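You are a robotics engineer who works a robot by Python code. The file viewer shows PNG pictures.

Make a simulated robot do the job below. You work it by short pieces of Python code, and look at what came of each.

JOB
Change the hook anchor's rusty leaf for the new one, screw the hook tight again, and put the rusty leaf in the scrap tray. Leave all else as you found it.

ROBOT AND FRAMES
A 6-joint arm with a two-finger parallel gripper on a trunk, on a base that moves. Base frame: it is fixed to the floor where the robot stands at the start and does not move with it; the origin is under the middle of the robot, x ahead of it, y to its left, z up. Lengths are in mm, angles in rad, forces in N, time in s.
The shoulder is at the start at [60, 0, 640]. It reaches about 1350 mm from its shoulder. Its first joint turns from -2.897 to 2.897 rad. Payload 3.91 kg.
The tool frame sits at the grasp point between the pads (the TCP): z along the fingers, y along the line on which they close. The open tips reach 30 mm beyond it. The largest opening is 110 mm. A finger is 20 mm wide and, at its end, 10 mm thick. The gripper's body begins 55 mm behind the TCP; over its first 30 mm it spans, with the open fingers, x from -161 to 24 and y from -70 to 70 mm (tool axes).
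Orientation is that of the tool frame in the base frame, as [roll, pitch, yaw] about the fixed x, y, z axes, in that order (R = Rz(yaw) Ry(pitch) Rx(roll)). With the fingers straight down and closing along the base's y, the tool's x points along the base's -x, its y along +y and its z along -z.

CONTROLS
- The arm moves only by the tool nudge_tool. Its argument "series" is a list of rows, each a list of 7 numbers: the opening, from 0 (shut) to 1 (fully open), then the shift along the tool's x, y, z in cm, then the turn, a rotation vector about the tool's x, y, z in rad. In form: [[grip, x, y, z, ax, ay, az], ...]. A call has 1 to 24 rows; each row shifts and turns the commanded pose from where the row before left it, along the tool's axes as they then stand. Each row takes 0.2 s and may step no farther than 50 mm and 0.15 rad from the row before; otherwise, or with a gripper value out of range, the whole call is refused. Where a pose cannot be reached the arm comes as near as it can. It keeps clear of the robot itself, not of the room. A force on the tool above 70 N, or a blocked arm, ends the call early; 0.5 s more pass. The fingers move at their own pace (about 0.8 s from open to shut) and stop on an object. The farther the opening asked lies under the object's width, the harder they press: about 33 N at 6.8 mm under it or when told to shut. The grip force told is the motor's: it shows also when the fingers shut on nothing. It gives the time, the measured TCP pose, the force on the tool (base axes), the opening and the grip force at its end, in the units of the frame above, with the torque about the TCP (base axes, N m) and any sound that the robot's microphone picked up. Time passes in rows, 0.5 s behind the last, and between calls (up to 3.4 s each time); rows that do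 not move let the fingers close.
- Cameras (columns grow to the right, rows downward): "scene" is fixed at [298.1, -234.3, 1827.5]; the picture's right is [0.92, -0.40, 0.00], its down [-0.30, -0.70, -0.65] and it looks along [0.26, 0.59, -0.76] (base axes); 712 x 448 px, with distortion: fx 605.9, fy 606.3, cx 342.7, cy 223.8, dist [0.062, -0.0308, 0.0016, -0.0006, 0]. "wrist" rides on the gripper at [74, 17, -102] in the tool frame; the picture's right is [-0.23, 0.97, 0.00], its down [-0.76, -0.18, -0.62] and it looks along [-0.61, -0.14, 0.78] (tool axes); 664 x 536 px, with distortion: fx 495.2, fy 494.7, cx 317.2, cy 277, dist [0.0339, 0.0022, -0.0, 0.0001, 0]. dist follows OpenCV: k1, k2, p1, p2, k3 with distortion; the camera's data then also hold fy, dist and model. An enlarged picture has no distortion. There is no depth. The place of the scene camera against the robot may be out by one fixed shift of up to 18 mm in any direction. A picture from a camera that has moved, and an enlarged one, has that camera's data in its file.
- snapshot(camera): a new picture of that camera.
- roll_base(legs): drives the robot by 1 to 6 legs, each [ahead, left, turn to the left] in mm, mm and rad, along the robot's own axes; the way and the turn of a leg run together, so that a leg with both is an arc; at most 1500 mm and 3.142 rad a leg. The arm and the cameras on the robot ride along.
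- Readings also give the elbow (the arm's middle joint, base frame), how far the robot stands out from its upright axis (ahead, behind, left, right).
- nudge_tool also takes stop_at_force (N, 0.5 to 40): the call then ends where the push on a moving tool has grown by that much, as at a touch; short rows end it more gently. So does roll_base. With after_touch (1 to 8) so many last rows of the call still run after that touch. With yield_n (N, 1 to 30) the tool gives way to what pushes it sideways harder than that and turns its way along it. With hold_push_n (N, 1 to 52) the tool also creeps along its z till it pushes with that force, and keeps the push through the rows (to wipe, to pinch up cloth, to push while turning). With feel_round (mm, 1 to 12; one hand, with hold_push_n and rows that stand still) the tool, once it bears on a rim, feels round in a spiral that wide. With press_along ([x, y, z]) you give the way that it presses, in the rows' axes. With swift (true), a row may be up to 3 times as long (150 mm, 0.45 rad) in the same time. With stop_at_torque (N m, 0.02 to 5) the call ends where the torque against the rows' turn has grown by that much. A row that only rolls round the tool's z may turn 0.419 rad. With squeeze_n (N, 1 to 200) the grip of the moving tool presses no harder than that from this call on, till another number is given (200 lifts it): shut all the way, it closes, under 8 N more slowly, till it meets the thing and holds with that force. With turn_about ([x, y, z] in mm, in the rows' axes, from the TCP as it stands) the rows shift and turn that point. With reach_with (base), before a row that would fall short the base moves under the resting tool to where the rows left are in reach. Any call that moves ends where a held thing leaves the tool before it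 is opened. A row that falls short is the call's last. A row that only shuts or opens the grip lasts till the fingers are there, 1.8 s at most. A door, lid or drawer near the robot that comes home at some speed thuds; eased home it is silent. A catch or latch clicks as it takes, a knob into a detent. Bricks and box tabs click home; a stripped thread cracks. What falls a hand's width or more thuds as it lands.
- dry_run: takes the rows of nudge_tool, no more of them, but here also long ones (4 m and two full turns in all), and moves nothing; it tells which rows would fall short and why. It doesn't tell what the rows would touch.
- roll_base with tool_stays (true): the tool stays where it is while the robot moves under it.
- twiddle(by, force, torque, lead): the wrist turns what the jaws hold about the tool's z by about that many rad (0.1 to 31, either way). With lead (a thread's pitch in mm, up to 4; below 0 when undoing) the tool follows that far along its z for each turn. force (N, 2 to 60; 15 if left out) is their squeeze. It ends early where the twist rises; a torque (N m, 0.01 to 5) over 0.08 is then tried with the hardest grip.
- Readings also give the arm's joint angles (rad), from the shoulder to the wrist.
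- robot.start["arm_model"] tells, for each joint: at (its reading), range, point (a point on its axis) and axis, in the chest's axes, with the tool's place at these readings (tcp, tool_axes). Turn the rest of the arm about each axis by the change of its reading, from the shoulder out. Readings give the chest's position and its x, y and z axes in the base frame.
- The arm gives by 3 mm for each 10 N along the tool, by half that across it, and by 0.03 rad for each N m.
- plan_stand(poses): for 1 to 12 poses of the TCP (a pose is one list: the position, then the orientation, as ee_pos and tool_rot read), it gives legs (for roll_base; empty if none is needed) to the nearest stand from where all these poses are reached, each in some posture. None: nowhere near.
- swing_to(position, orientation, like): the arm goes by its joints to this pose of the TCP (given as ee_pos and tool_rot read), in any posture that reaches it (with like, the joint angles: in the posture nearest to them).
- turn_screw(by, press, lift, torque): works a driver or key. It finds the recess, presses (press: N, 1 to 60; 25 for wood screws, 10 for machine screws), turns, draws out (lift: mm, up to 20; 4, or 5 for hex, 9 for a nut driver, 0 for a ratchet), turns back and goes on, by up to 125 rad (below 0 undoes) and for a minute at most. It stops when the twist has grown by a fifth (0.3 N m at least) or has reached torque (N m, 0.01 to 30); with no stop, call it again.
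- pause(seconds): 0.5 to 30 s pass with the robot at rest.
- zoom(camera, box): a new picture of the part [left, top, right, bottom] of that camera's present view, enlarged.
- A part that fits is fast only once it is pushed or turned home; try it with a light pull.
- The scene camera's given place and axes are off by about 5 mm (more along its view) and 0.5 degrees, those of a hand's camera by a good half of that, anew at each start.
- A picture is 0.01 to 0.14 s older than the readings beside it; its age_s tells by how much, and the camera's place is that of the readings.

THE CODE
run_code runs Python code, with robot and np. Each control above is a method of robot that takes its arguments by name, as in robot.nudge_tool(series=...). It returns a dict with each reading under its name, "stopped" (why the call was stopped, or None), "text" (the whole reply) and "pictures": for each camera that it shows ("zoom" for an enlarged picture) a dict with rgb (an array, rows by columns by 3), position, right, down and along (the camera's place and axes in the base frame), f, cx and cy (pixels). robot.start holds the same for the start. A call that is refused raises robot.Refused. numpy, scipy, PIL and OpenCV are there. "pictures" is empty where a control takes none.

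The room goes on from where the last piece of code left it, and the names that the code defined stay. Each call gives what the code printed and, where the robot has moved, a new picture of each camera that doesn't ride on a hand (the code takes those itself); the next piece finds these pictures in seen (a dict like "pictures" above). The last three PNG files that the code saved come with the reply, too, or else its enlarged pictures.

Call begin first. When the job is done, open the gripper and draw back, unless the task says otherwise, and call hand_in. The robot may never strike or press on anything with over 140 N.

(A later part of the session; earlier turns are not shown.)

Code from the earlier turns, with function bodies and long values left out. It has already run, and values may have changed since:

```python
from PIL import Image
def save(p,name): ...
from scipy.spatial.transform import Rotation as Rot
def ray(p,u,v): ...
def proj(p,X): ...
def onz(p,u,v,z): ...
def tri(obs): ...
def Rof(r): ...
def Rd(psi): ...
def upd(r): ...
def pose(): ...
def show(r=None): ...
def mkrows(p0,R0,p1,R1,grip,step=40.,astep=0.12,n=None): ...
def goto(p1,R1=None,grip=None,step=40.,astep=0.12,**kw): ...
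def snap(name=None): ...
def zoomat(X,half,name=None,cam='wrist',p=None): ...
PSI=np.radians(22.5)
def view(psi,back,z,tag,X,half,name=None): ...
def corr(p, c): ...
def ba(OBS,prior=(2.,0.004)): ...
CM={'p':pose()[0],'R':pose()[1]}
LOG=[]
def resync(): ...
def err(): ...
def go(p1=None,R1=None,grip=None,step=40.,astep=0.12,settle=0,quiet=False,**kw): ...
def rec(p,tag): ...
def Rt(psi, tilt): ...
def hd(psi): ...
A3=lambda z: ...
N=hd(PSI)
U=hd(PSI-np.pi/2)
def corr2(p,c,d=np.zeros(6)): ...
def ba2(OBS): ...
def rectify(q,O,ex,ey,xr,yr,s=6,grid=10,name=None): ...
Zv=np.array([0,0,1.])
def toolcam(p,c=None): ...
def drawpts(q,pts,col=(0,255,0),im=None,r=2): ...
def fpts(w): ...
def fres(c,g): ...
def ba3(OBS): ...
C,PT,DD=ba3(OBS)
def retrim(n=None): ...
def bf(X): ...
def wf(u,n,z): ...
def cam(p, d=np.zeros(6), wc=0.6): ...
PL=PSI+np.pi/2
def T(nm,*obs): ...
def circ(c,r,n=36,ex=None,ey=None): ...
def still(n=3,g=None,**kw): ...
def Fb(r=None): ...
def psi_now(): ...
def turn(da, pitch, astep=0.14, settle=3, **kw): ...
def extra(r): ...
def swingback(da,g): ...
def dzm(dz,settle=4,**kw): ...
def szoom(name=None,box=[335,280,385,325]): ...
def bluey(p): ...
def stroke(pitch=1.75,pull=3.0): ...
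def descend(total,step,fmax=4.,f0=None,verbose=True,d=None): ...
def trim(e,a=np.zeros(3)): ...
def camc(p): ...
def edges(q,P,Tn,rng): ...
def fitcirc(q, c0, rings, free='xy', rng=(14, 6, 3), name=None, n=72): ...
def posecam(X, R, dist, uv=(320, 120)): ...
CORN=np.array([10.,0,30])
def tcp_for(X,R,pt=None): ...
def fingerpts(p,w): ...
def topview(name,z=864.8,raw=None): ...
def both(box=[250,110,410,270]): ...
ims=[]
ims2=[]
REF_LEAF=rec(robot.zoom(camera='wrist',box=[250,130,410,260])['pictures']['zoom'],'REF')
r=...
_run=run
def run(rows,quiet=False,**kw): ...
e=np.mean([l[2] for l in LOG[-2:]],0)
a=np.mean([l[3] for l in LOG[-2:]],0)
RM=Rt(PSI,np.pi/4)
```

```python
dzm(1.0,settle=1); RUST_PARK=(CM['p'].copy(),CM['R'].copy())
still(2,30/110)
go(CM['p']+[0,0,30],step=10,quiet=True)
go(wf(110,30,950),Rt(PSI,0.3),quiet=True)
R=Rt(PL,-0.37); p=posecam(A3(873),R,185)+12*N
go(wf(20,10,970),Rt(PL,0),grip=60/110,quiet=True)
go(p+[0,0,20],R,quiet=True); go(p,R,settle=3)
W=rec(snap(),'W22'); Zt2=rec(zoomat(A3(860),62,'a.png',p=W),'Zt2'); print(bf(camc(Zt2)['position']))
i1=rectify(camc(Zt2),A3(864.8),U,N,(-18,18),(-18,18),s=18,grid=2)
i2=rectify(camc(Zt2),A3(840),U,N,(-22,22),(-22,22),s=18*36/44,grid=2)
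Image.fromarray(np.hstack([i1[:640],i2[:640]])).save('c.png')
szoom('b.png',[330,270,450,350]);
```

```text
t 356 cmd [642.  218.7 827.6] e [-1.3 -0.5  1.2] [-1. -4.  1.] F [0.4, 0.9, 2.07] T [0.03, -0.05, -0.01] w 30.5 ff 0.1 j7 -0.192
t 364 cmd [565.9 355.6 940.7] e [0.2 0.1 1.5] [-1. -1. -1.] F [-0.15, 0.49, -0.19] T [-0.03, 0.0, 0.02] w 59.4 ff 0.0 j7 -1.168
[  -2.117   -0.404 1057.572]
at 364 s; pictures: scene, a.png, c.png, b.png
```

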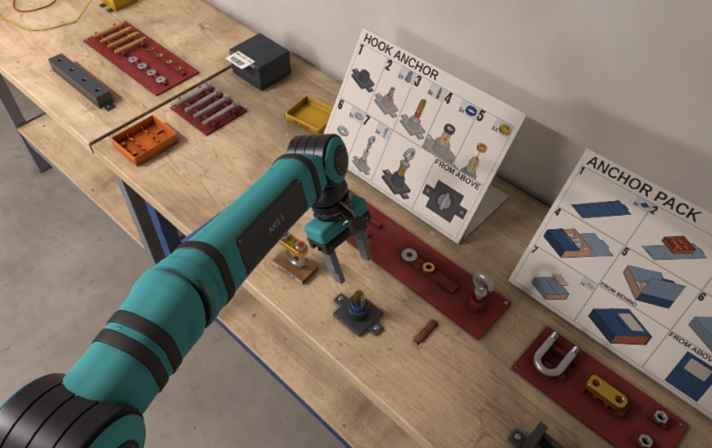

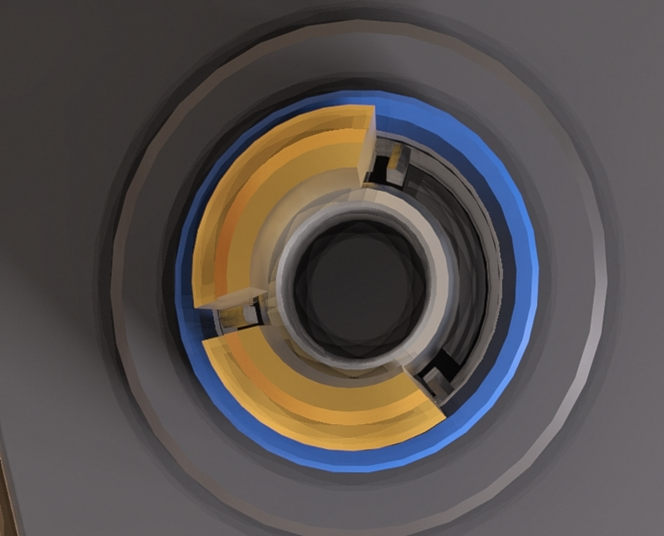

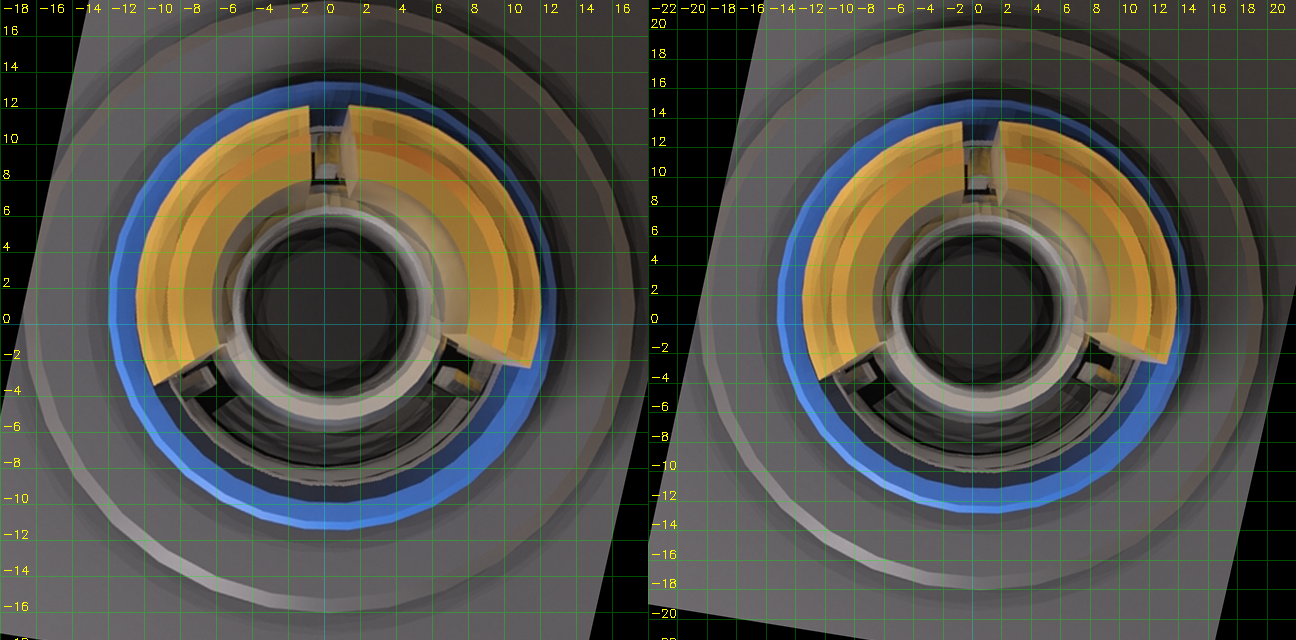

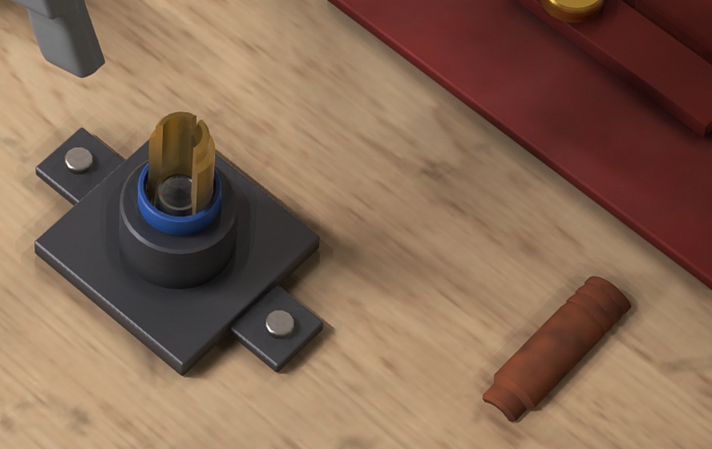

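```python
def retrim(n=None):
    L=LOG[-n:] if n else LOG
    ra=np.array([l[3] for l in L]); keep=[0]+[i for i in range(1,len(L)) if np.linalg.norm(ra[i]-ra[i-1])>4e-4]
    a=ra[keep].mean(0)*len(keep)/(len(keep)+1); pm=np.mean([l[0] for l in L],0); e=np.mean([l[2] for l in L],0)
    D=Rot.from_rotvec(a).as_matrix()
    CM['p']=pm+e+D@(CM['p']-pm); CM['R']=D@CM['R']; print('retrim',len(L),len(keep),e.round(2),(a*1000).round(1)); LOG.clear()
del LOG[:9]
go(wf(-40,40,990),Rt(PL,0),quiet=True)
go(wf(-100,90,1000),Rt(PSI+0.6,0.15),quiet=True)
RP=Rt(PSI,np.radians(18))
go(tcp_for(wf(-188.3,166,930),RP),RP,grip=30/110,settle=1)
go(tcp_for(wf(-188.3,166,870),RP),RP,step=15,settle=2)
retrim()
go(tcp_for(wf(-188.3,166,840),RP),RP,step=10,settle=3)
Zn=rec(robot.zoom(camera='wrist',box=[200,80,460,290])['pictures']['zoom'],'Zn'); save(Zn,'a.png')
rectify(camc(Zn),wf(0,0,818.1),U,N,(-215,-160),(130,210),s=10,grid=5,name='b.png')
szoom('c.png',[250,130,420,300]);
```

```text
t 370 cmd [649.1 554.4 961.6] e [-2.7  0.5 -1.5] [-7. -3. -0.] F [0.8, 0.3, -0.2] T [-0.01, -0.01, 0.0] w 30.3 ff 0.0 j7 0.438
t 372 cmd [649.1 554.4 901.6] e [-0.5 -0.4 -0.3] [-7. -3.  2.] F [0.03, 0.04, 0.1] T [0.0, 0.01, -0.02] w 30.3 ff 0.1 j7 0.452
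retrim 10 10 [-0.46 -0.01  0.1 ] [-2.3 -2.   0.2]
t 373 cmd [649.1 554.4 871.6] e [-0.1 -0.6  1.5] [-3.  6.  2.] F [0.19, 0.11, -0.29] T [-0.02, 0.01, -0.03] w 30.3 ff 0.0 j7 0.454
at 373 s; pictures: scene, a.png, b.png, c.png
```

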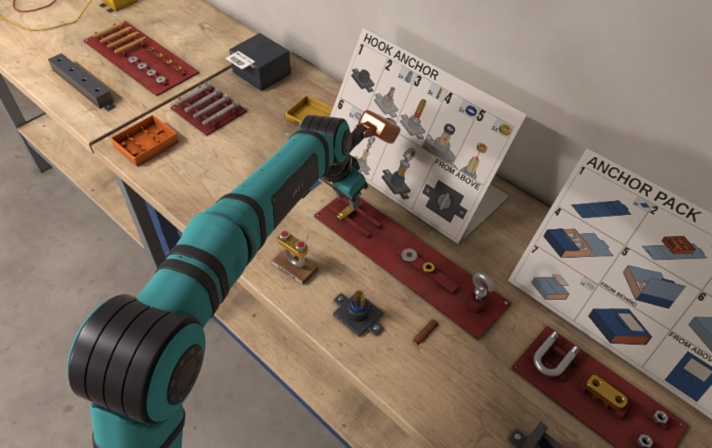

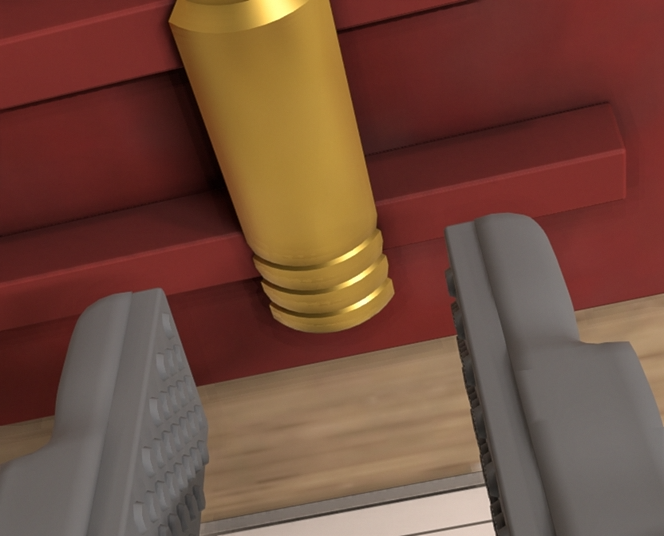

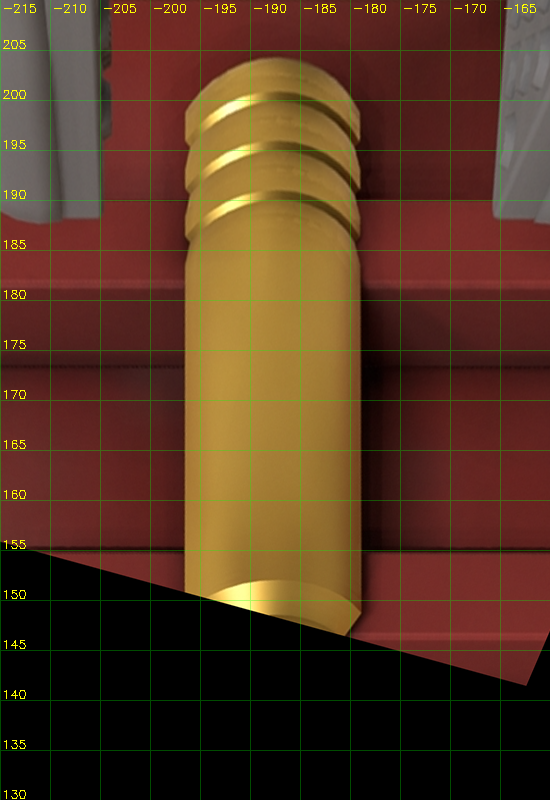

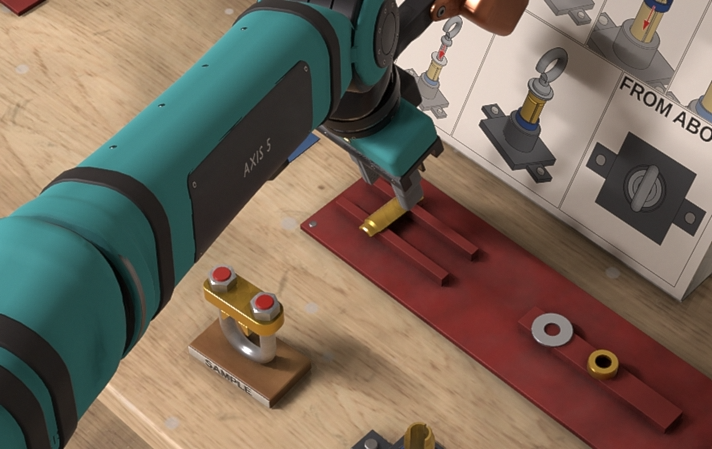

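```python
go(tcp_for(wf(-187.7,165,822),RP),RP,step=6,grip=26/110,settle=1)
go(tcp_for(wf(-187.7,165,814.8),RP),RP,step=3,settle=3)
r=still(2,0.0,squeeze_n=20); r=still(3)
za=robot.zoom(camera='wrist',box=[230,90,430,272])['pictures']['zoom']; save(za,'a.png')
r=dzm(5,step=2); print(Fb(),r['gripper_width'])
r=dzm(8,step=3)
save(robot.zoom(camera='wrist',box=[230,90,430,272])['pictures']['zoom'],'b.png')
szoom('c.png',[310,170,410,260]);
```

```text
t 375 cmd [648.4 553.5 853.6] e [0.9 0.1 1.4] [7. 5. 5.] F [-0.5, -0.5, -0.6] T [-0.01, 0.01, 0.02] w 26.2 ff 0.0 j7 0.457
t 376 cmd [648.4 553.5 846.4] e [ 0.4 -0.2  1.3] [7. 5. 5.] F [-0.08, -0.14, 0.03] T [-0.02, 0.03, 0.03] w 26.2 ff 0.0 j7 0.459
t 377 cmd [648.4 553.5 846.4] e [0.4 0.1 0.9] [3. 6. 2.] F [-0.43, -0.08, 0.03] T [0.0, -0.04, -0.02] w 16.4 ff 18.2 j7 0.459
t 378 cmd [648.4 553.5 846.4] e [0.4 0.1 0.9] [3. 6. 2.] F [0.13, -0.11, -0.12] T [-0.01, 0.0, 0.0] w 16.4 ff 18.0 j7 0.459
[-0.092  0.038 -0.05 ] 16.4
at 381 s; pictures: scene, a.png, b.png, c.png
```

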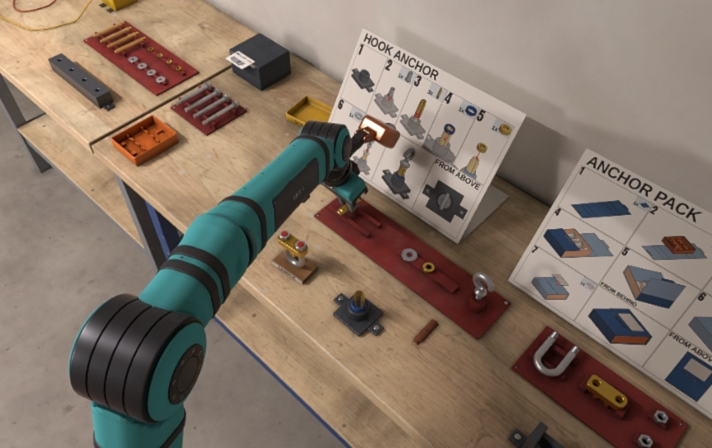

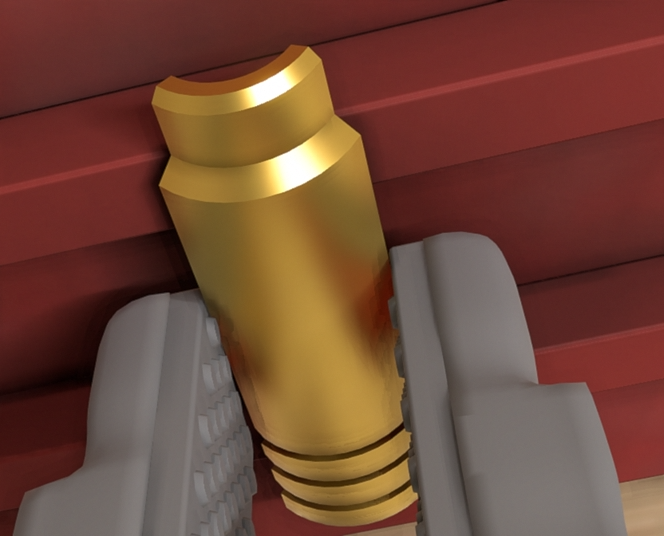

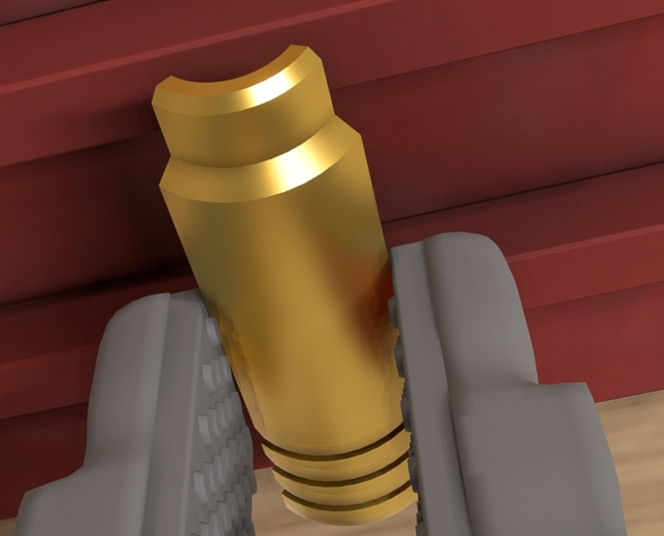

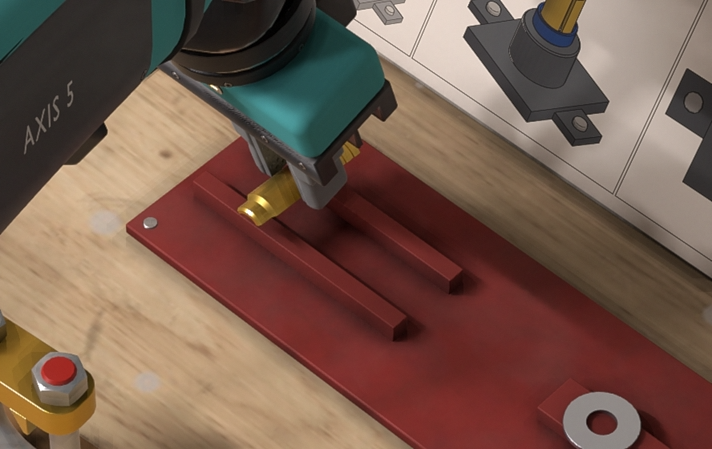

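```python
go(tcp_for(wf(-77,168,830),RP),RP,step=12,settle=1)
go(tcp_for(wf(-77,168,810),RP),RP,step=6,settle=2)
descend(9,1,fmax=1.2,f0=np.array([0,0,-0.2]))
print('corner',bf(CM['p']+CM['R']@CORN))
save(robot.zoom(camera='wrist',box=[230,90,430,272])['pictures']['zoom'],'a.png')
```

```text
t 383 cmd [693.6 452.4 861.6] e [ 0.2 -0.2  1.2] [ 1. -1.  2.] F [0.9, -0.3, -0.6] T [0.02, 0.03, 0.01] w 16.4 ff 18.2 j7 0.293
t 384 cmd [693.6 452.4 841.6] e [0.8 0.3 0.6] [ 1. -1.  2.] F [-0.14, 0.33, -0.32] T [-0.02, -0.01, 0.01] w 16.4 ff 18.0 j7 0.297
[-77.  168.2 840.6] [-0.2 -0.   0. ] [ 0.06 -0.05 -0.02] 16.4
[-77.  168.2 839.6] [-0.1 -0.  -0.1] [-0.01  0.02 -0.02] 16.4
[-77.  168.2 838.6] [-0.1  0.3 -0.1] [-0.01 -0.02  0.01] 16.4
[-77.  168.2 837.6] [-0.1 -0.1  0.1] [ 0.04 -0.02  0.  ] 16.4
[-77.  168.2 836.6] [-0.1  0.6  1.1] [-0.02  0.04 -0.01] 16.4
corner [-77. 168. 805.]
at 389 s; pictures: scene, a.png
```

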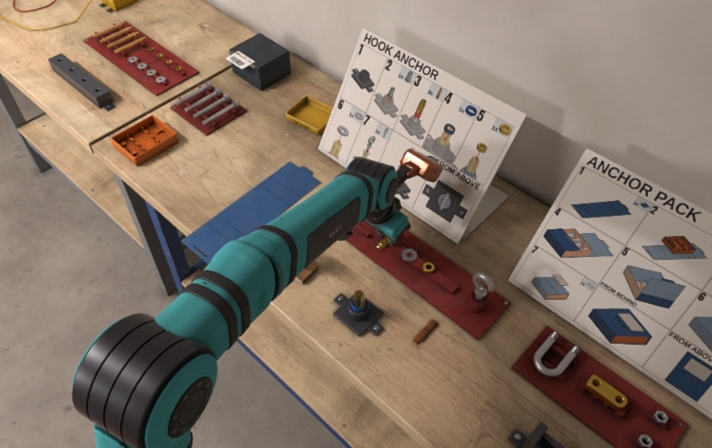

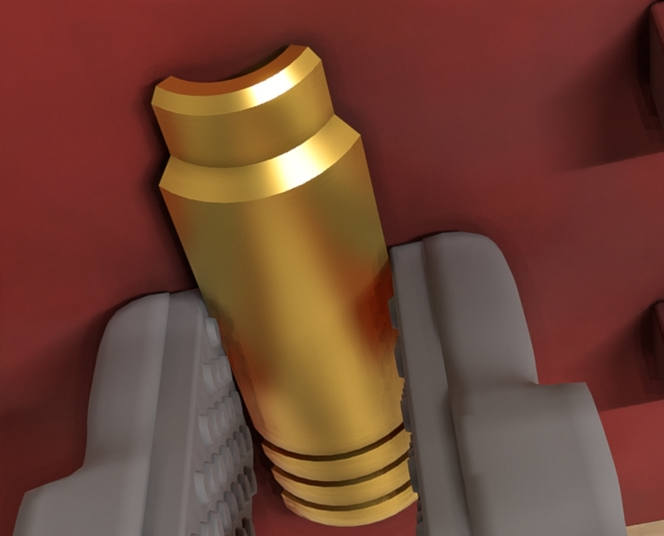

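```python
dzm(0.4,settle=1)
still(2,28/110)
Zn2=rec(robot.zoom(camera='wrist',box=[230,90,430,272])['pictures']['zoom'],'Zn2')
rectify(camc(Zn2),wf(0,0,807.4),U,N,(-100,-55),(135,210),s=10,grid=5,name='b.png')
go(CM['p']+[0,0,20],step=8,quiet=True)
go(tcp_for(wf(-77,157.5,830),RM),RM,step=10,astep=0.08,settle=1)
szoom('c.png',[250,170,450,340])
go(tcp_for(wf(-77,157.5,811),RM),RM,step=5,settle=3)
save(robot.zoom(camera='wrist',box=[250,130,410,260])['pictures']['zoom'],'a.png')
```

```text
t 390 cmd [693.6 452.4 837. ] e [ 1.  -0.7  1.4] [-1. -0.  1.] F [0.28, -1.12, 2.19] T [-0.03, 0.03, -0.01] w 28.2 ff 0.0 j7 0.297
t 393 cmd [670.6 442.8 858.3] e [1.4 0.1 0. ] [-2. -2.  1.] F [0.6, -0.3, -0.5] T [-0.03, -0.01, -0.02] w 28.3 ff 0.2 j7 0.773
t 395 cmd [670.6 442.8 839.3] e [ 1.5  0.2 -0.4] [-3.  1.  0.] F [0.03, 0.16, -0.15] T [0.04, -0.03, 0.03] w 28.3 ff 0.0 j7 0.829
at 395 s; pictures: scene, b.png, c.png, a.png
```

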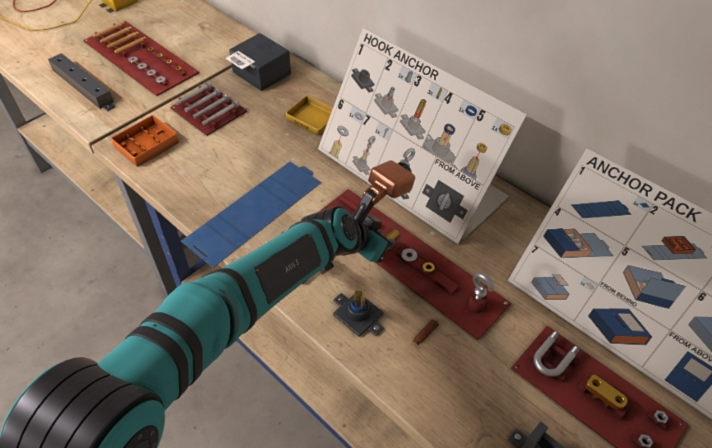

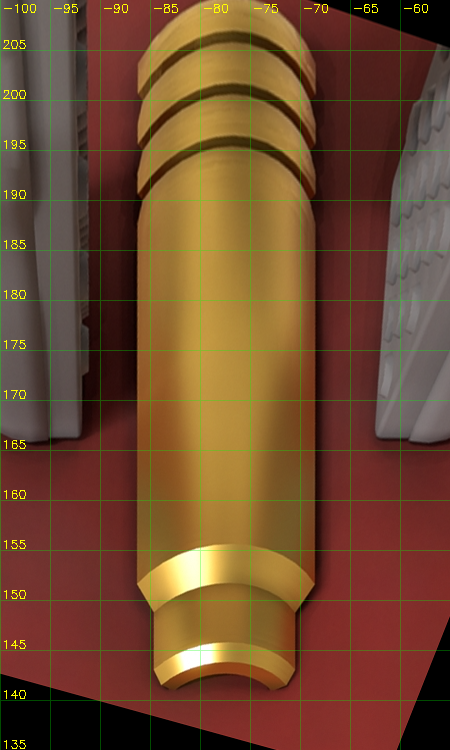

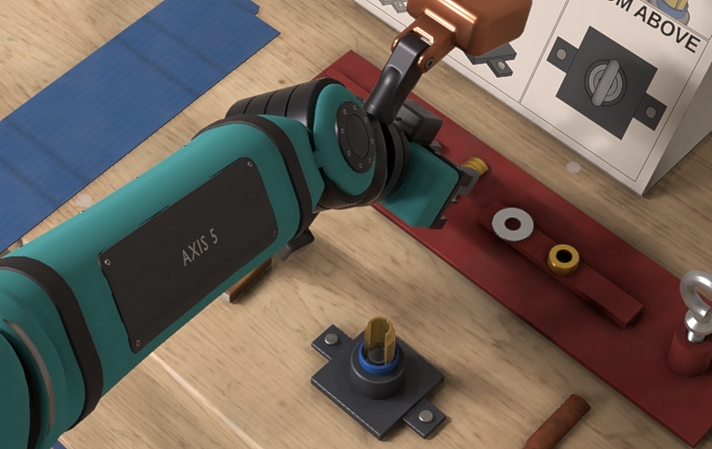

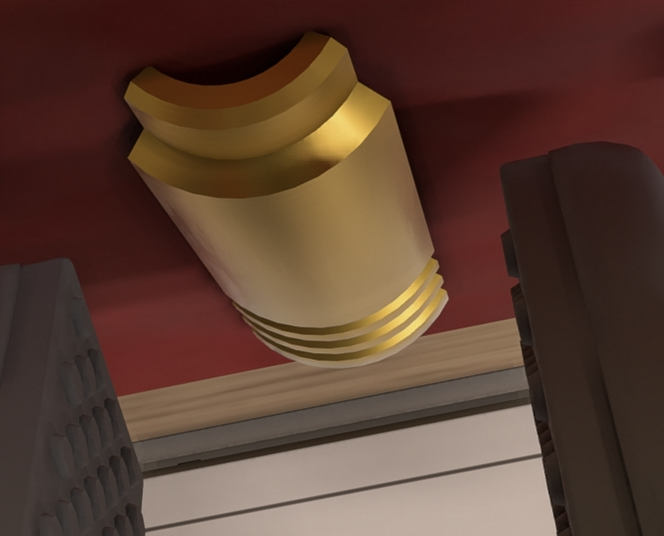

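```python
go(tcp_for(wf(-77.3,157.3,808),RM),RM,step=3,settle=2)
descend(6,0.5,fmax=0.9,f0=np.zeros(3))
print('corner',bf(CM['p']+CM['R']@CORN))
dzm(0.3,settle=2); print(Fb())
r=still(2,0.0,squeeze_n=20); r=still(3)
z1=robot.zoom(camera='wrist',box=[250,130,410,260])['pictures']['zoom']
r=dzm(5,step=2); print(Fb(),r['gripper_width'])
NEW_LEAF=rec(robot.zoom(camera='wrist',box=[250,130,410,260])['pictures']['zoom'],'NEW')
Image.fromarray(np.hstack([NEW_LEAF['rgb'],REF_LEAF['rgb']]).astype('uint8')).save('a.png')
```

```text
t 396 cmd [670.3 443.1 836.3] e [0.8 0.2 0. ] [-3.  1.  0.] F [-0.01, -0.08, -0.22] T [-0.02, 0.03, 0.0] w 28.3 ff 0.0 j7 0.84
[-77.3 143.2 835.8] [-0.1  0.3 -0.2] [ 0.   -0.02  0.01] 28.3
[-77.3 143.2 835.3] [-0.2  0.  -0.1] [-0.02 -0.02  0.01] 28.3
[-77.3 143.2 834.8] [ 0.1 -0.2  0.1] [-0.03 -0.02  0.  ] 28.3
[-77.3 143.2 834.3] [ 0.2  0.  -0.1] [-0.03  0.   -0.03] 28.3
[-77.3 143.2 833.8] [0.3 0.7 0.4] [-0.01 -0.07 -0.01] 28.4
[-77.3 143.2 833.3] [-0.4  0.   4.2] [ 0.1  -0.02 -0.03] 28.3
corner [-77.3 157.3 805. ]
[0.574 1.072 3.03 ]
t 403 cmd [670.3 443.1 833.6] e [0.9 1.1 1.3] [ 1. -0.  2.] F [-0.36, 0.63, 2.25] T [0.08, 0.0, -0.01] w 16.1 ff 19.4 j7 0.845
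t 403 cmd [670.3 443.1 833.6] e [1.  1.  1.3] [ 0. -2. -1.] F [-0.85, 0.67, 2.24] T [0.03, -0.03, 0.0] w 16.1 ff 19.4 j7 0.846
[-0.02  0.03 -0.38] 16.1
at 405 s; pictures: scene, a.png
```

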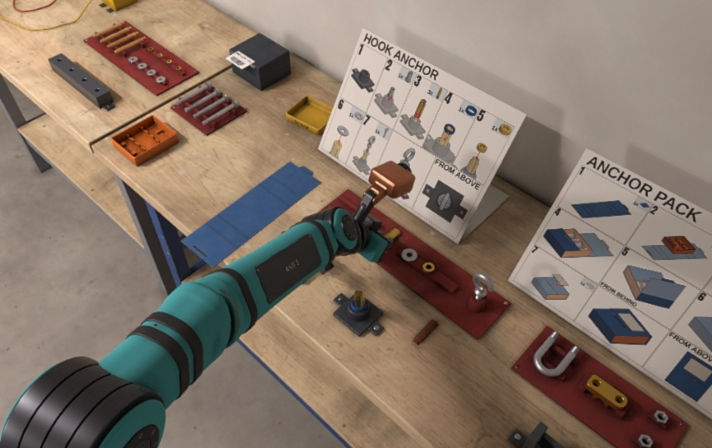

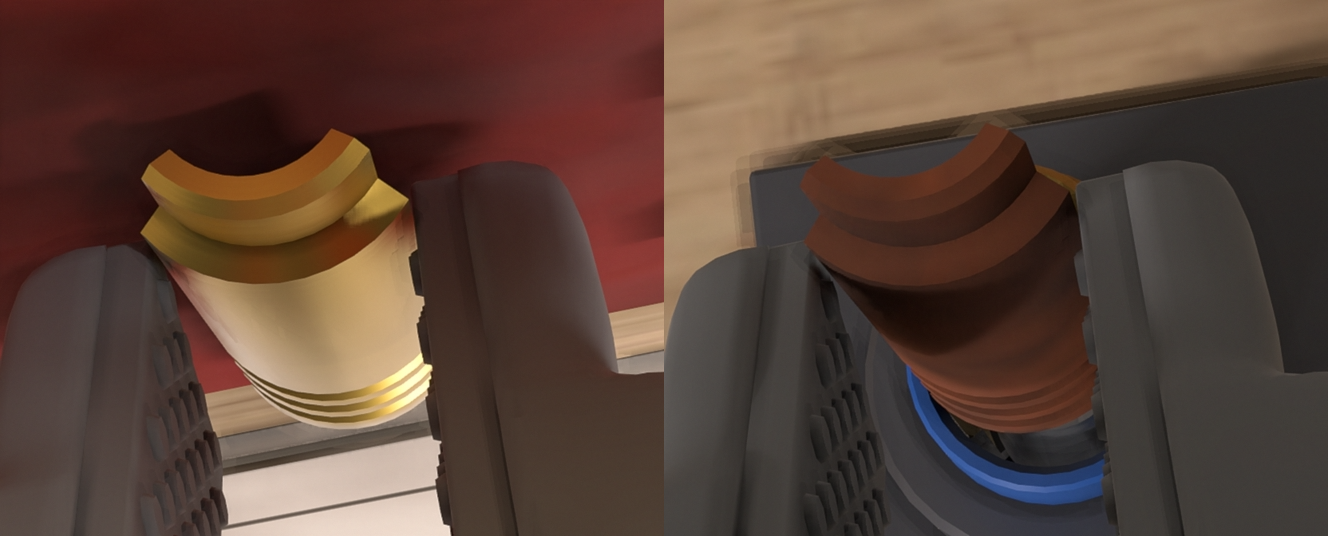

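```python
LOG.clear()
r=go(CM['p']+[0,0,40],step=10,quiet=True)
r=go(wf(-60,110,960),step=15,quiet=True) if not r['stopped'] else r
r=go(wf(10,-35,960),step=15,settle=1) if not r['stopped'] else r
if not r['stopped']:
    n=22; r=run([[0,0,0,0,0,0,-np.pi/n]]*n+[[0,0,0,0,0,0,0]])
RA=Rt(PSI+np.pi+np.radians(1),-np.pi/4)
if not r['stopped']: r=go(tcp_for(wf(0,-14,930),RA),RA,step=8,settle=1)
if not r['stopped']: r=go(tcp_for(wf(0,-14,905),RA),RA,step=6,settle=3)
retrim()
Zi=rec(robot.zoom(camera='wrist',box=[230,90,430,272])['pictures']['zoom'],'Zi')
Image.fromarray(drawpts(camc(Zi),np.r_[circ(A3(832),19),circ(A3(842),14),[PT[k] for k in PT]],r=1)).save('a.png')
szoom('b.png',[330,265,390,325]);
```

```text
t 411 cmd [539.1 294.2 960. ] e [ 3.1 -1.   1.2] [1. 2. 0.] F [0.3, 0.7, -0.6] T [-0.01, -0.01, 0.02] w 16.1 ff 19.4 j7 0.41
t 416 cmd [539.1 294.2 960. ] e [ 2.7 -1.   0.9] [ 5.  1. -1.] F [0.0, -0.4, 0.0] T [-0.01, 0.04, 0.03] w 16.1 ff 19.1 j7 -2.728
t 417 cmd [528.7 300.2 944.1] e [ 2.5  0.1 -0.4] [5. 1. 1.] F [0.0, 0.9, 0.1] T [-0.03, 0.01, -0.03] w 16.1 ff 18.5 j7 -2.705
t 419 cmd [528.7 300.2 919.1] e [ 2.2 -0.6  1. ] [5. 1. 1.] F [-0.1, -0.22, -0.2] T [-0.01, 0.0, -0.01] w 16.1 ff 18.7 j7 -2.669
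retrim 6 4 [ 2.24 -0.25  0.22] [ 1.7  0.8 -0.1]
at 419 s; pictures: scene, a.png, b.png
```

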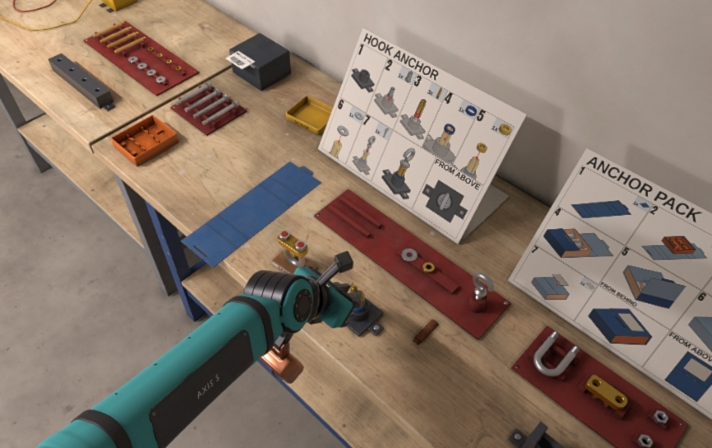

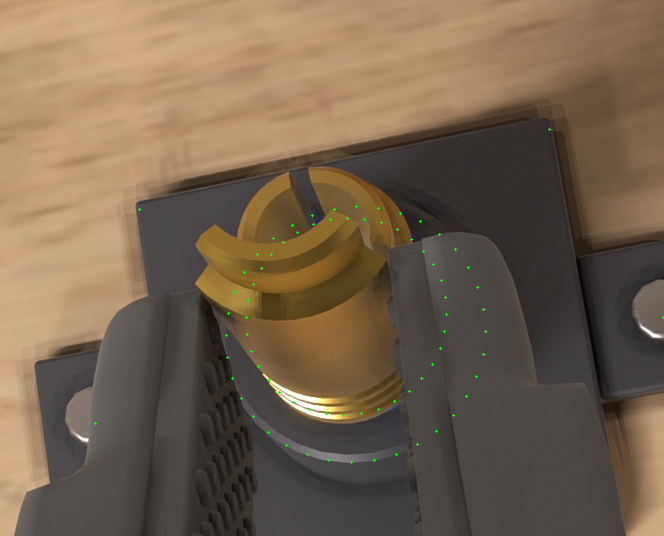

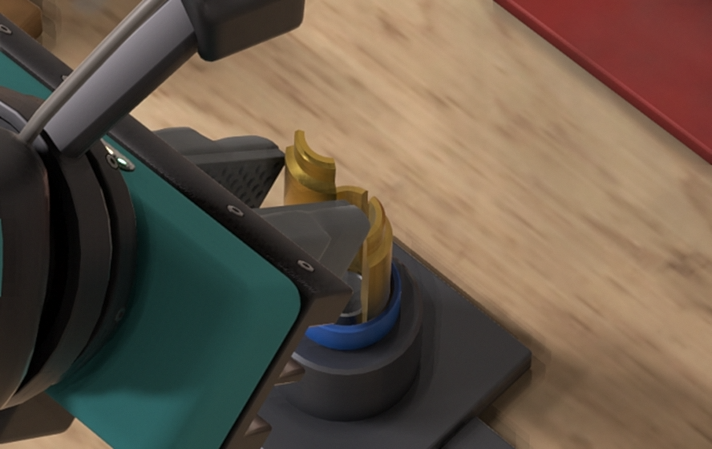

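```python
print('ref corner',bf(REF_LEAF['cp']+REF_LEAF['cR']@CORN))
go(tcp_for(wf(0,-4.8,904),RA),RA,step=2,settle=3)
def cmp(name):
    z=rec(robot.zoom(camera='wrist',box=[250,130,410,260])['pictures']['zoom'],'I')
    a=drawpts(camc(z),np.r_[circ(A3(832),19),circ(A3(842),13.6),[PT[k] for k in PT]],r=1)
    b=drawpts(camc(REF_LEAF),np.r_[circ(A3(832),19),circ(A3(842),13.6),[PT[k] for k in PT]],r=1)
    Image.fromarray(np.hstack([a,b])).save(name); return z
z=cmp('a.png')
szoom('b.png',[340,275,380,315]);
```

```text
ref corner [ -0.75  -4.   904.  ]
t 420 cmd [537.2 303.7 918.1] e [ 0.3 -1.6 -0.3] [5. 1. 1.] F [0.03, -0.15, -0.12] T [-0.03, -0.02, -0.03] w 16.1 ff 19.4 j7 -2.67
at 420 s; pictures: scene, a.png, b.png
```

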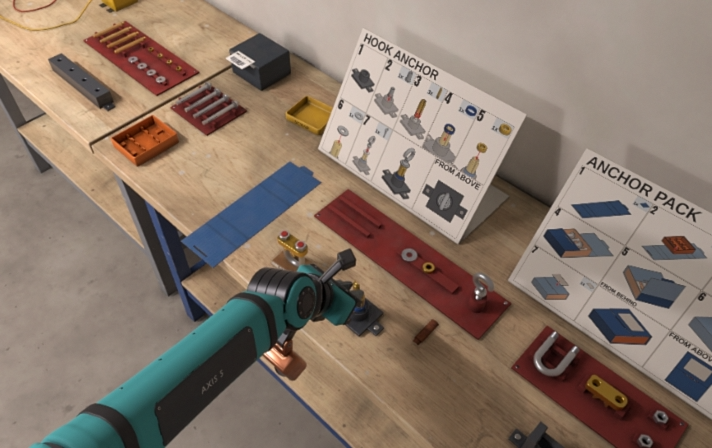

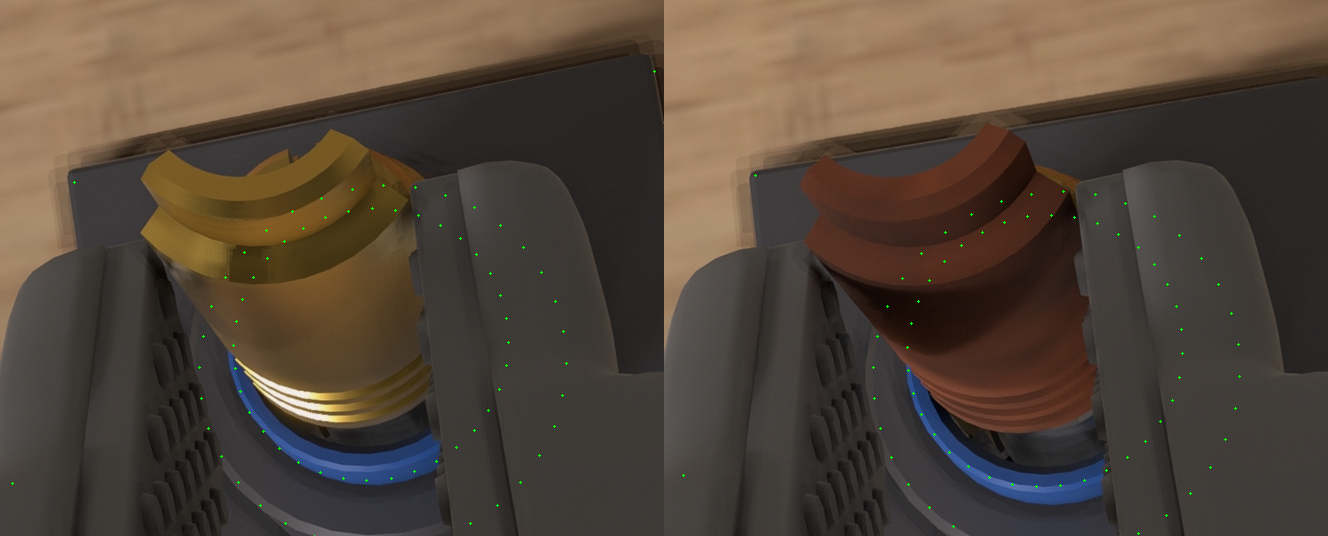

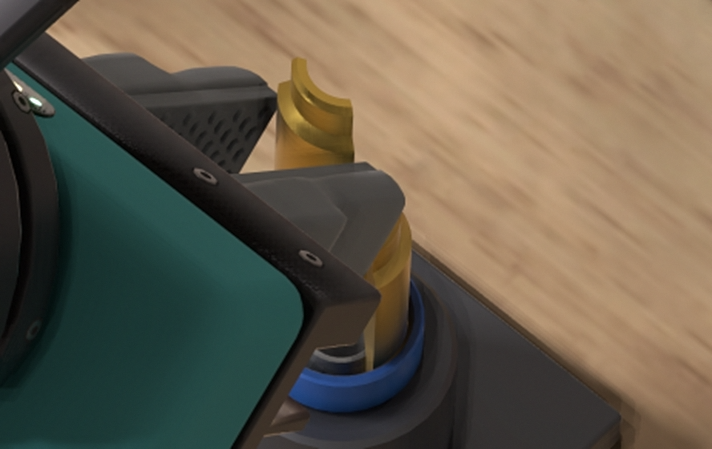

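```python
go(tcp_for(wf(-0.4,-3.6,898),RA),RA,step=2,settle=3)
z=cmp('a.png')
F0=np.array([0,0,-0.2])
ok=descend(14,2,fmax=1.2,f0=F0)
z=cmp('c.png')
szoom('b.png',[340,275,380,315]); print('corner',bf(CM['p']+CM['R']@CORN))
```

```text
t 422 cmd [538.2 304.6 912.1] e [ 1.  0. -0.] [5. 1. 1.] F [-0.03, -0.06, -0.7] T [0.02, 0.0, 0.01] w 16.1 ff 19.3 j7 -2.66
[  0.1 -31.9 910.1] [-0.3 -0.2 -0.2] [-0.01  0.01 -0.03] 16.1
[  0.1 -31.9 908.1] [-0.5  0.4  0.3] [-0.01  0.03  0.02] 16.1
[  0.1 -31.9 906.1] [ 0.1  0.2 -0.2] [ 0.01 -0.02  0.  ] 16.1
[  0.1 -31.9 904.1] [ 0.2 -0.2 -0. ] [-0.02  0.03 -0.01] 16.1
[  0.1 -31.9 902.1] [-0.2 -0.1 -0. ] [-0.02 -0.01 -0.01] 16.1
[  0.1 -31.9 900.1] [-0.1  0.2  0.2] [-0.02  0.    0.  ] 16.1
[  0.1 -31.9 898.1] [ 0.1 -0.2  0.3] [0.01 0.   0.04] 16.1
corner [ -0.4  -3.6 884. ]
at 428 s; pictures: scene, a.png, c.png, b.png
```

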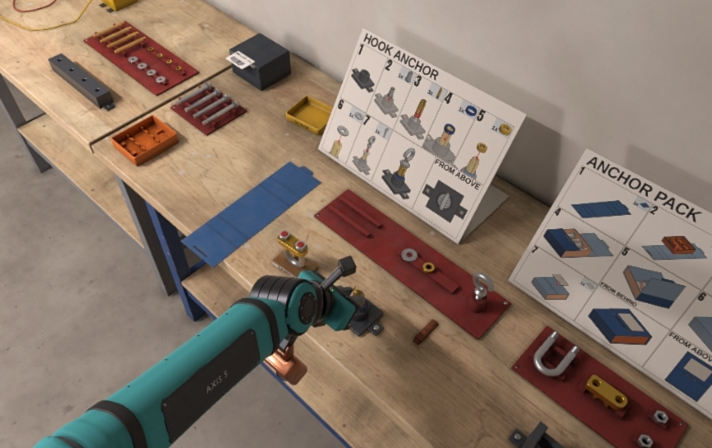

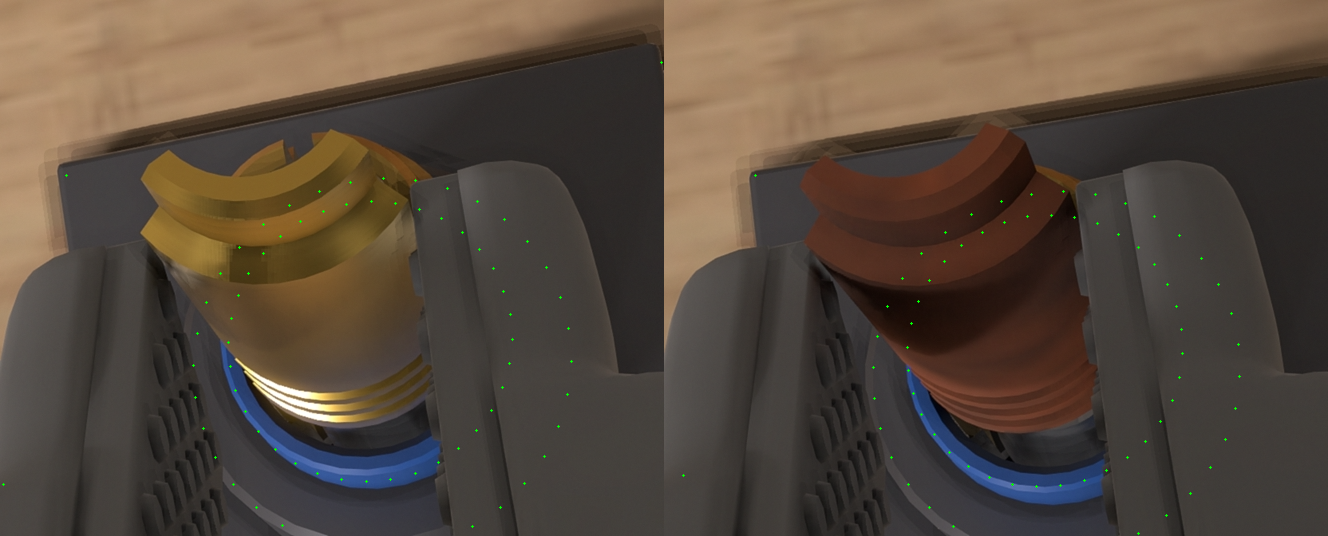

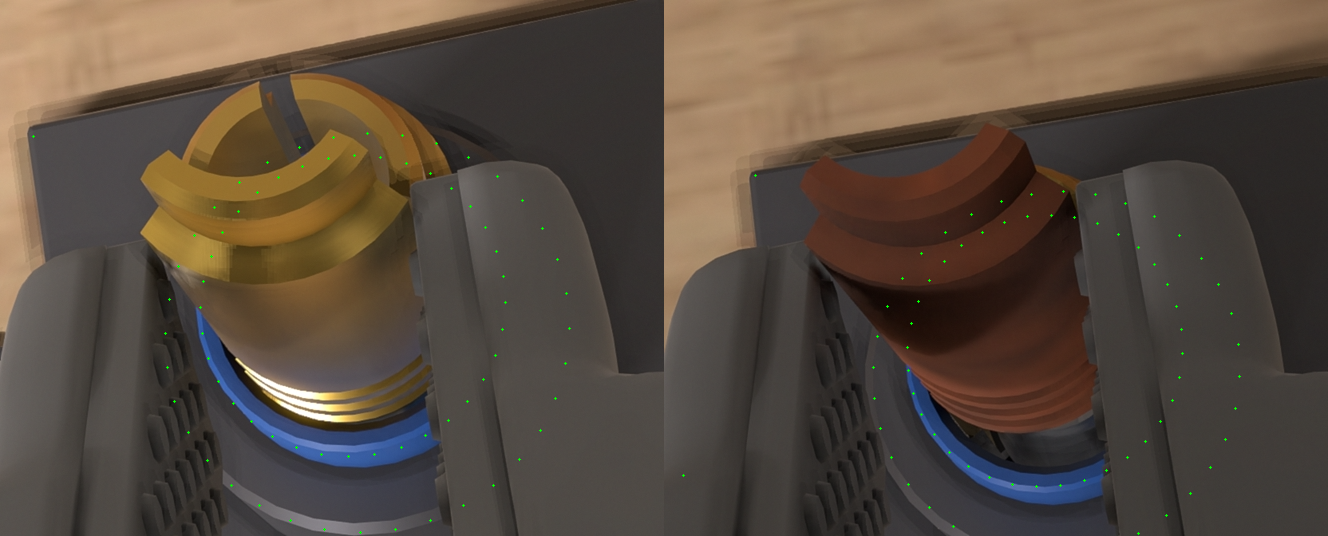

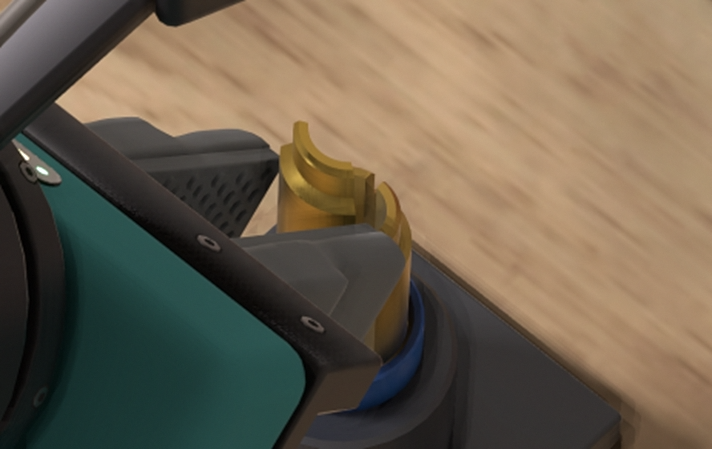

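```python
ok=descend(14,2,fmax=1.2,f0=F0)
i1=topview(None,raw='a.png')
szoom('b.png',[340,275,380,315]); print('corner',bf(CM['p']+CM['R']@CORN))
Image.fromarray(i1).save('c.png')
```

```text
[  0.1 -31.9 896.1] [ 0.1  0.6 -0.1] [-0.01 -0.05 -0.02] 16.1
[  0.1 -31.9 894.1] [ 0.1 -0.1 -0.1] [0.02 0.   0.01] 16.1
[  0.1 -31.9 892.1] [ 0.4 -0.1 -0.1] [-0.02  0.01  0.01] 16.1
[  0.1 -31.9 890.1] [0.8 0.  0.2] [-0.03 -0.02  0.03] 16.1
[  0.1 -31.9 888.1] [ 0.2 -0.3 -0.1] [-0.04  0.05  0.  ] 16.1
[  0.1 -31.9 886.1] [ 0.8 -0.3  0.6] [-0.02 -0.04  0.  ] 16.1
[  0.1 -31.9 884.1] [0.6 0.6 0. ] [ 0.02 -0.04 -0.01] 16.1
corner [ -0.4  -3.6 870. ]
at 434 s; pictures: scene, a.png, b.png, c.png
```

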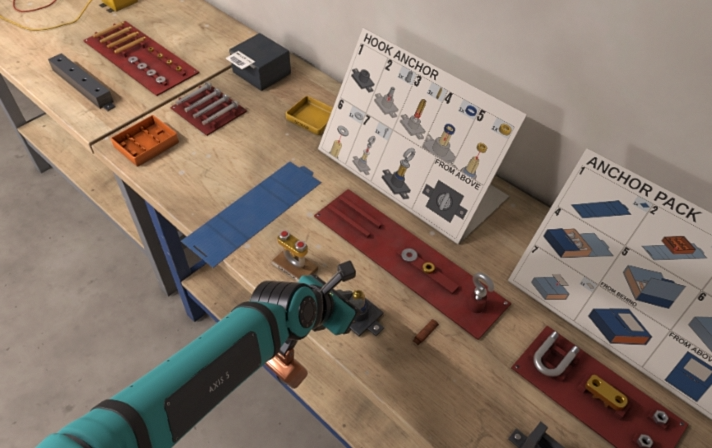

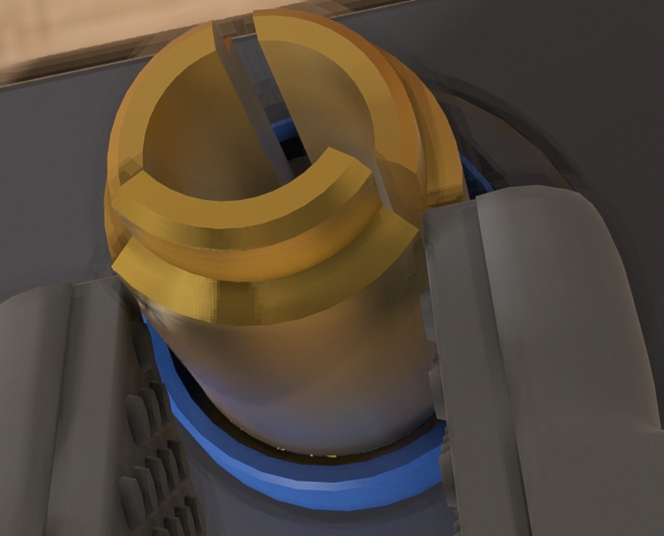

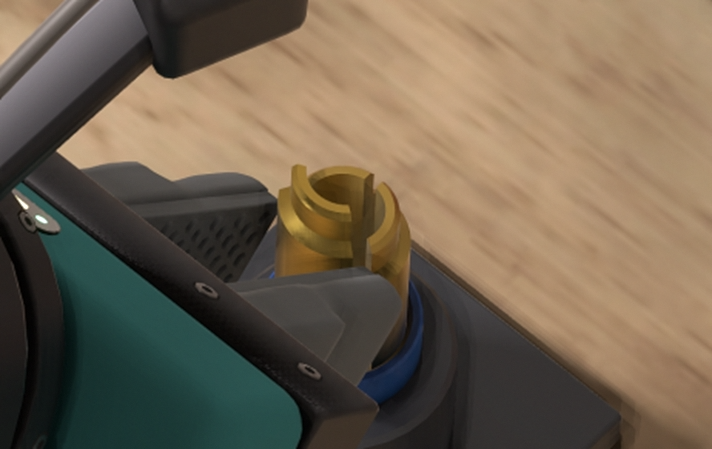

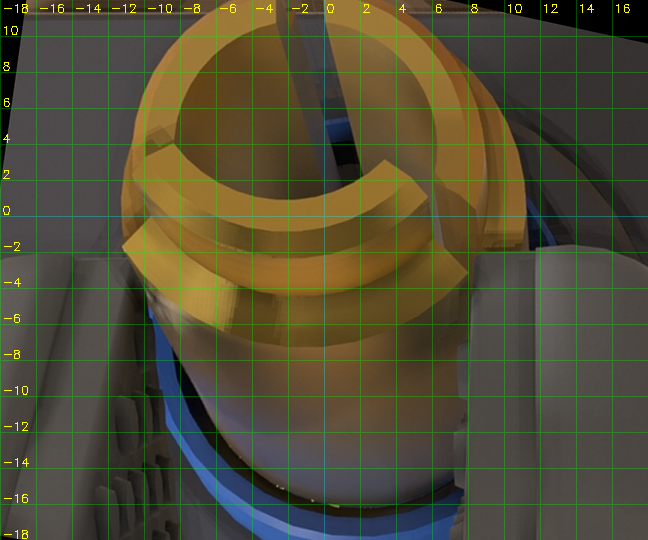

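```python
def yaw_about(c,da,**kw):
    D=Rot.from_euler('z',da).as_matrix(); c=np.array(c,float)
    return go(c+D@(CM['p']-c),D@CM['R'],step=1.0,astep=0.02,settle=3,**kw)
yaw_about(wf(0,-2,870),np.radians(3.5)); print(Fb())
go(CM['p']-0.4*N,settle=2); print(Fb())
i1=topview(None,z=875.8)
ok=descend(13,1,fmax=1.8,f0=F0)
i2=topview(None,raw='a.png')
szoom('b.png',[340,275,380,315]); print('corner',bf(CM['p']+CM['R']@CORN))
Image.fromarray(np.hstack([i1,i2])).save('c.png')
```

```text
t 436 cmd [538.9 302.9 884.1] e [0.5 0.2 0.2] [1. 4. 1.] F [-0.09, -0.27, -0.23] T [0.02, 0.02, -0.02] w 16.1 ff 19.0 j7 -2.819
[ 0.215 -0.186 -0.23 ]
t 436 cmd [538.6 302.7 884.1] e [ 0.2 -0.6 -0.8] [ 1. -0.  2.] F [0.71, -0.08, -0.33] T [0.0, -0.02, -0.02] w 16.1 ff 19.4 j7 -2.81
[ 0.346  0.625 -0.33 ]
[  1.9 -32.2 883.1] [-0.1  0.7  0.2] [ 0.03  0.   -0.01] 16.1
[  1.9 -32.2 882.1] [ 0.1  1.1 -0. ] [ 0.02 -0.06  0.01] 16.1
[  1.9 -32.2 881.1] [-0.1 -0.  -0. ] [-0.01  0.01 -0.01] 16.1
[  1.9 -32.2 880.1] [ 0.2 -0.2 -0.2] [-0.03  0.03  0.01] 16.1
[  1.9 -32.2 879.1] [-0.3  0.5 -0. ] [0.01 0.01 0.05] 16.1
[  1.9 -32.2 878.1] [-0.5  0.2  0.4] [ 0.03 -0.02  0.02] 16.1
[  1.9 -32.2 877.1] [ 0.1 -0.   0.5] [-0.02  0.03  0.  ] 16.4
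[  1.9 -32.2 876.1] [ 0.1 -0.  -0.2] [-0.05  0.02  0.  ] 16.4
[  1.9 -32.2 875.1] [-0.   0.4 -0.4] [0.01 0.02 0.01] 16.4
[  1.9 -32.2 874.1] [ 0.3 -0.1  0. ] [-0.02 -0.01 -0.02] 16.4
[  1.9 -32.2 873.1] [-0.4 -0.1  0.3] [ 0.03 -0.01  0.02] 16.4
[  1.9 -32.2 872.1] [-0.3  0.6  2.5] [ 0.07 -0.13 -0.02] 16.4
corner [ -0.302  -4.021 858.   ]
at 447 s; pictures: scene, a.png, b.png, c.png
```

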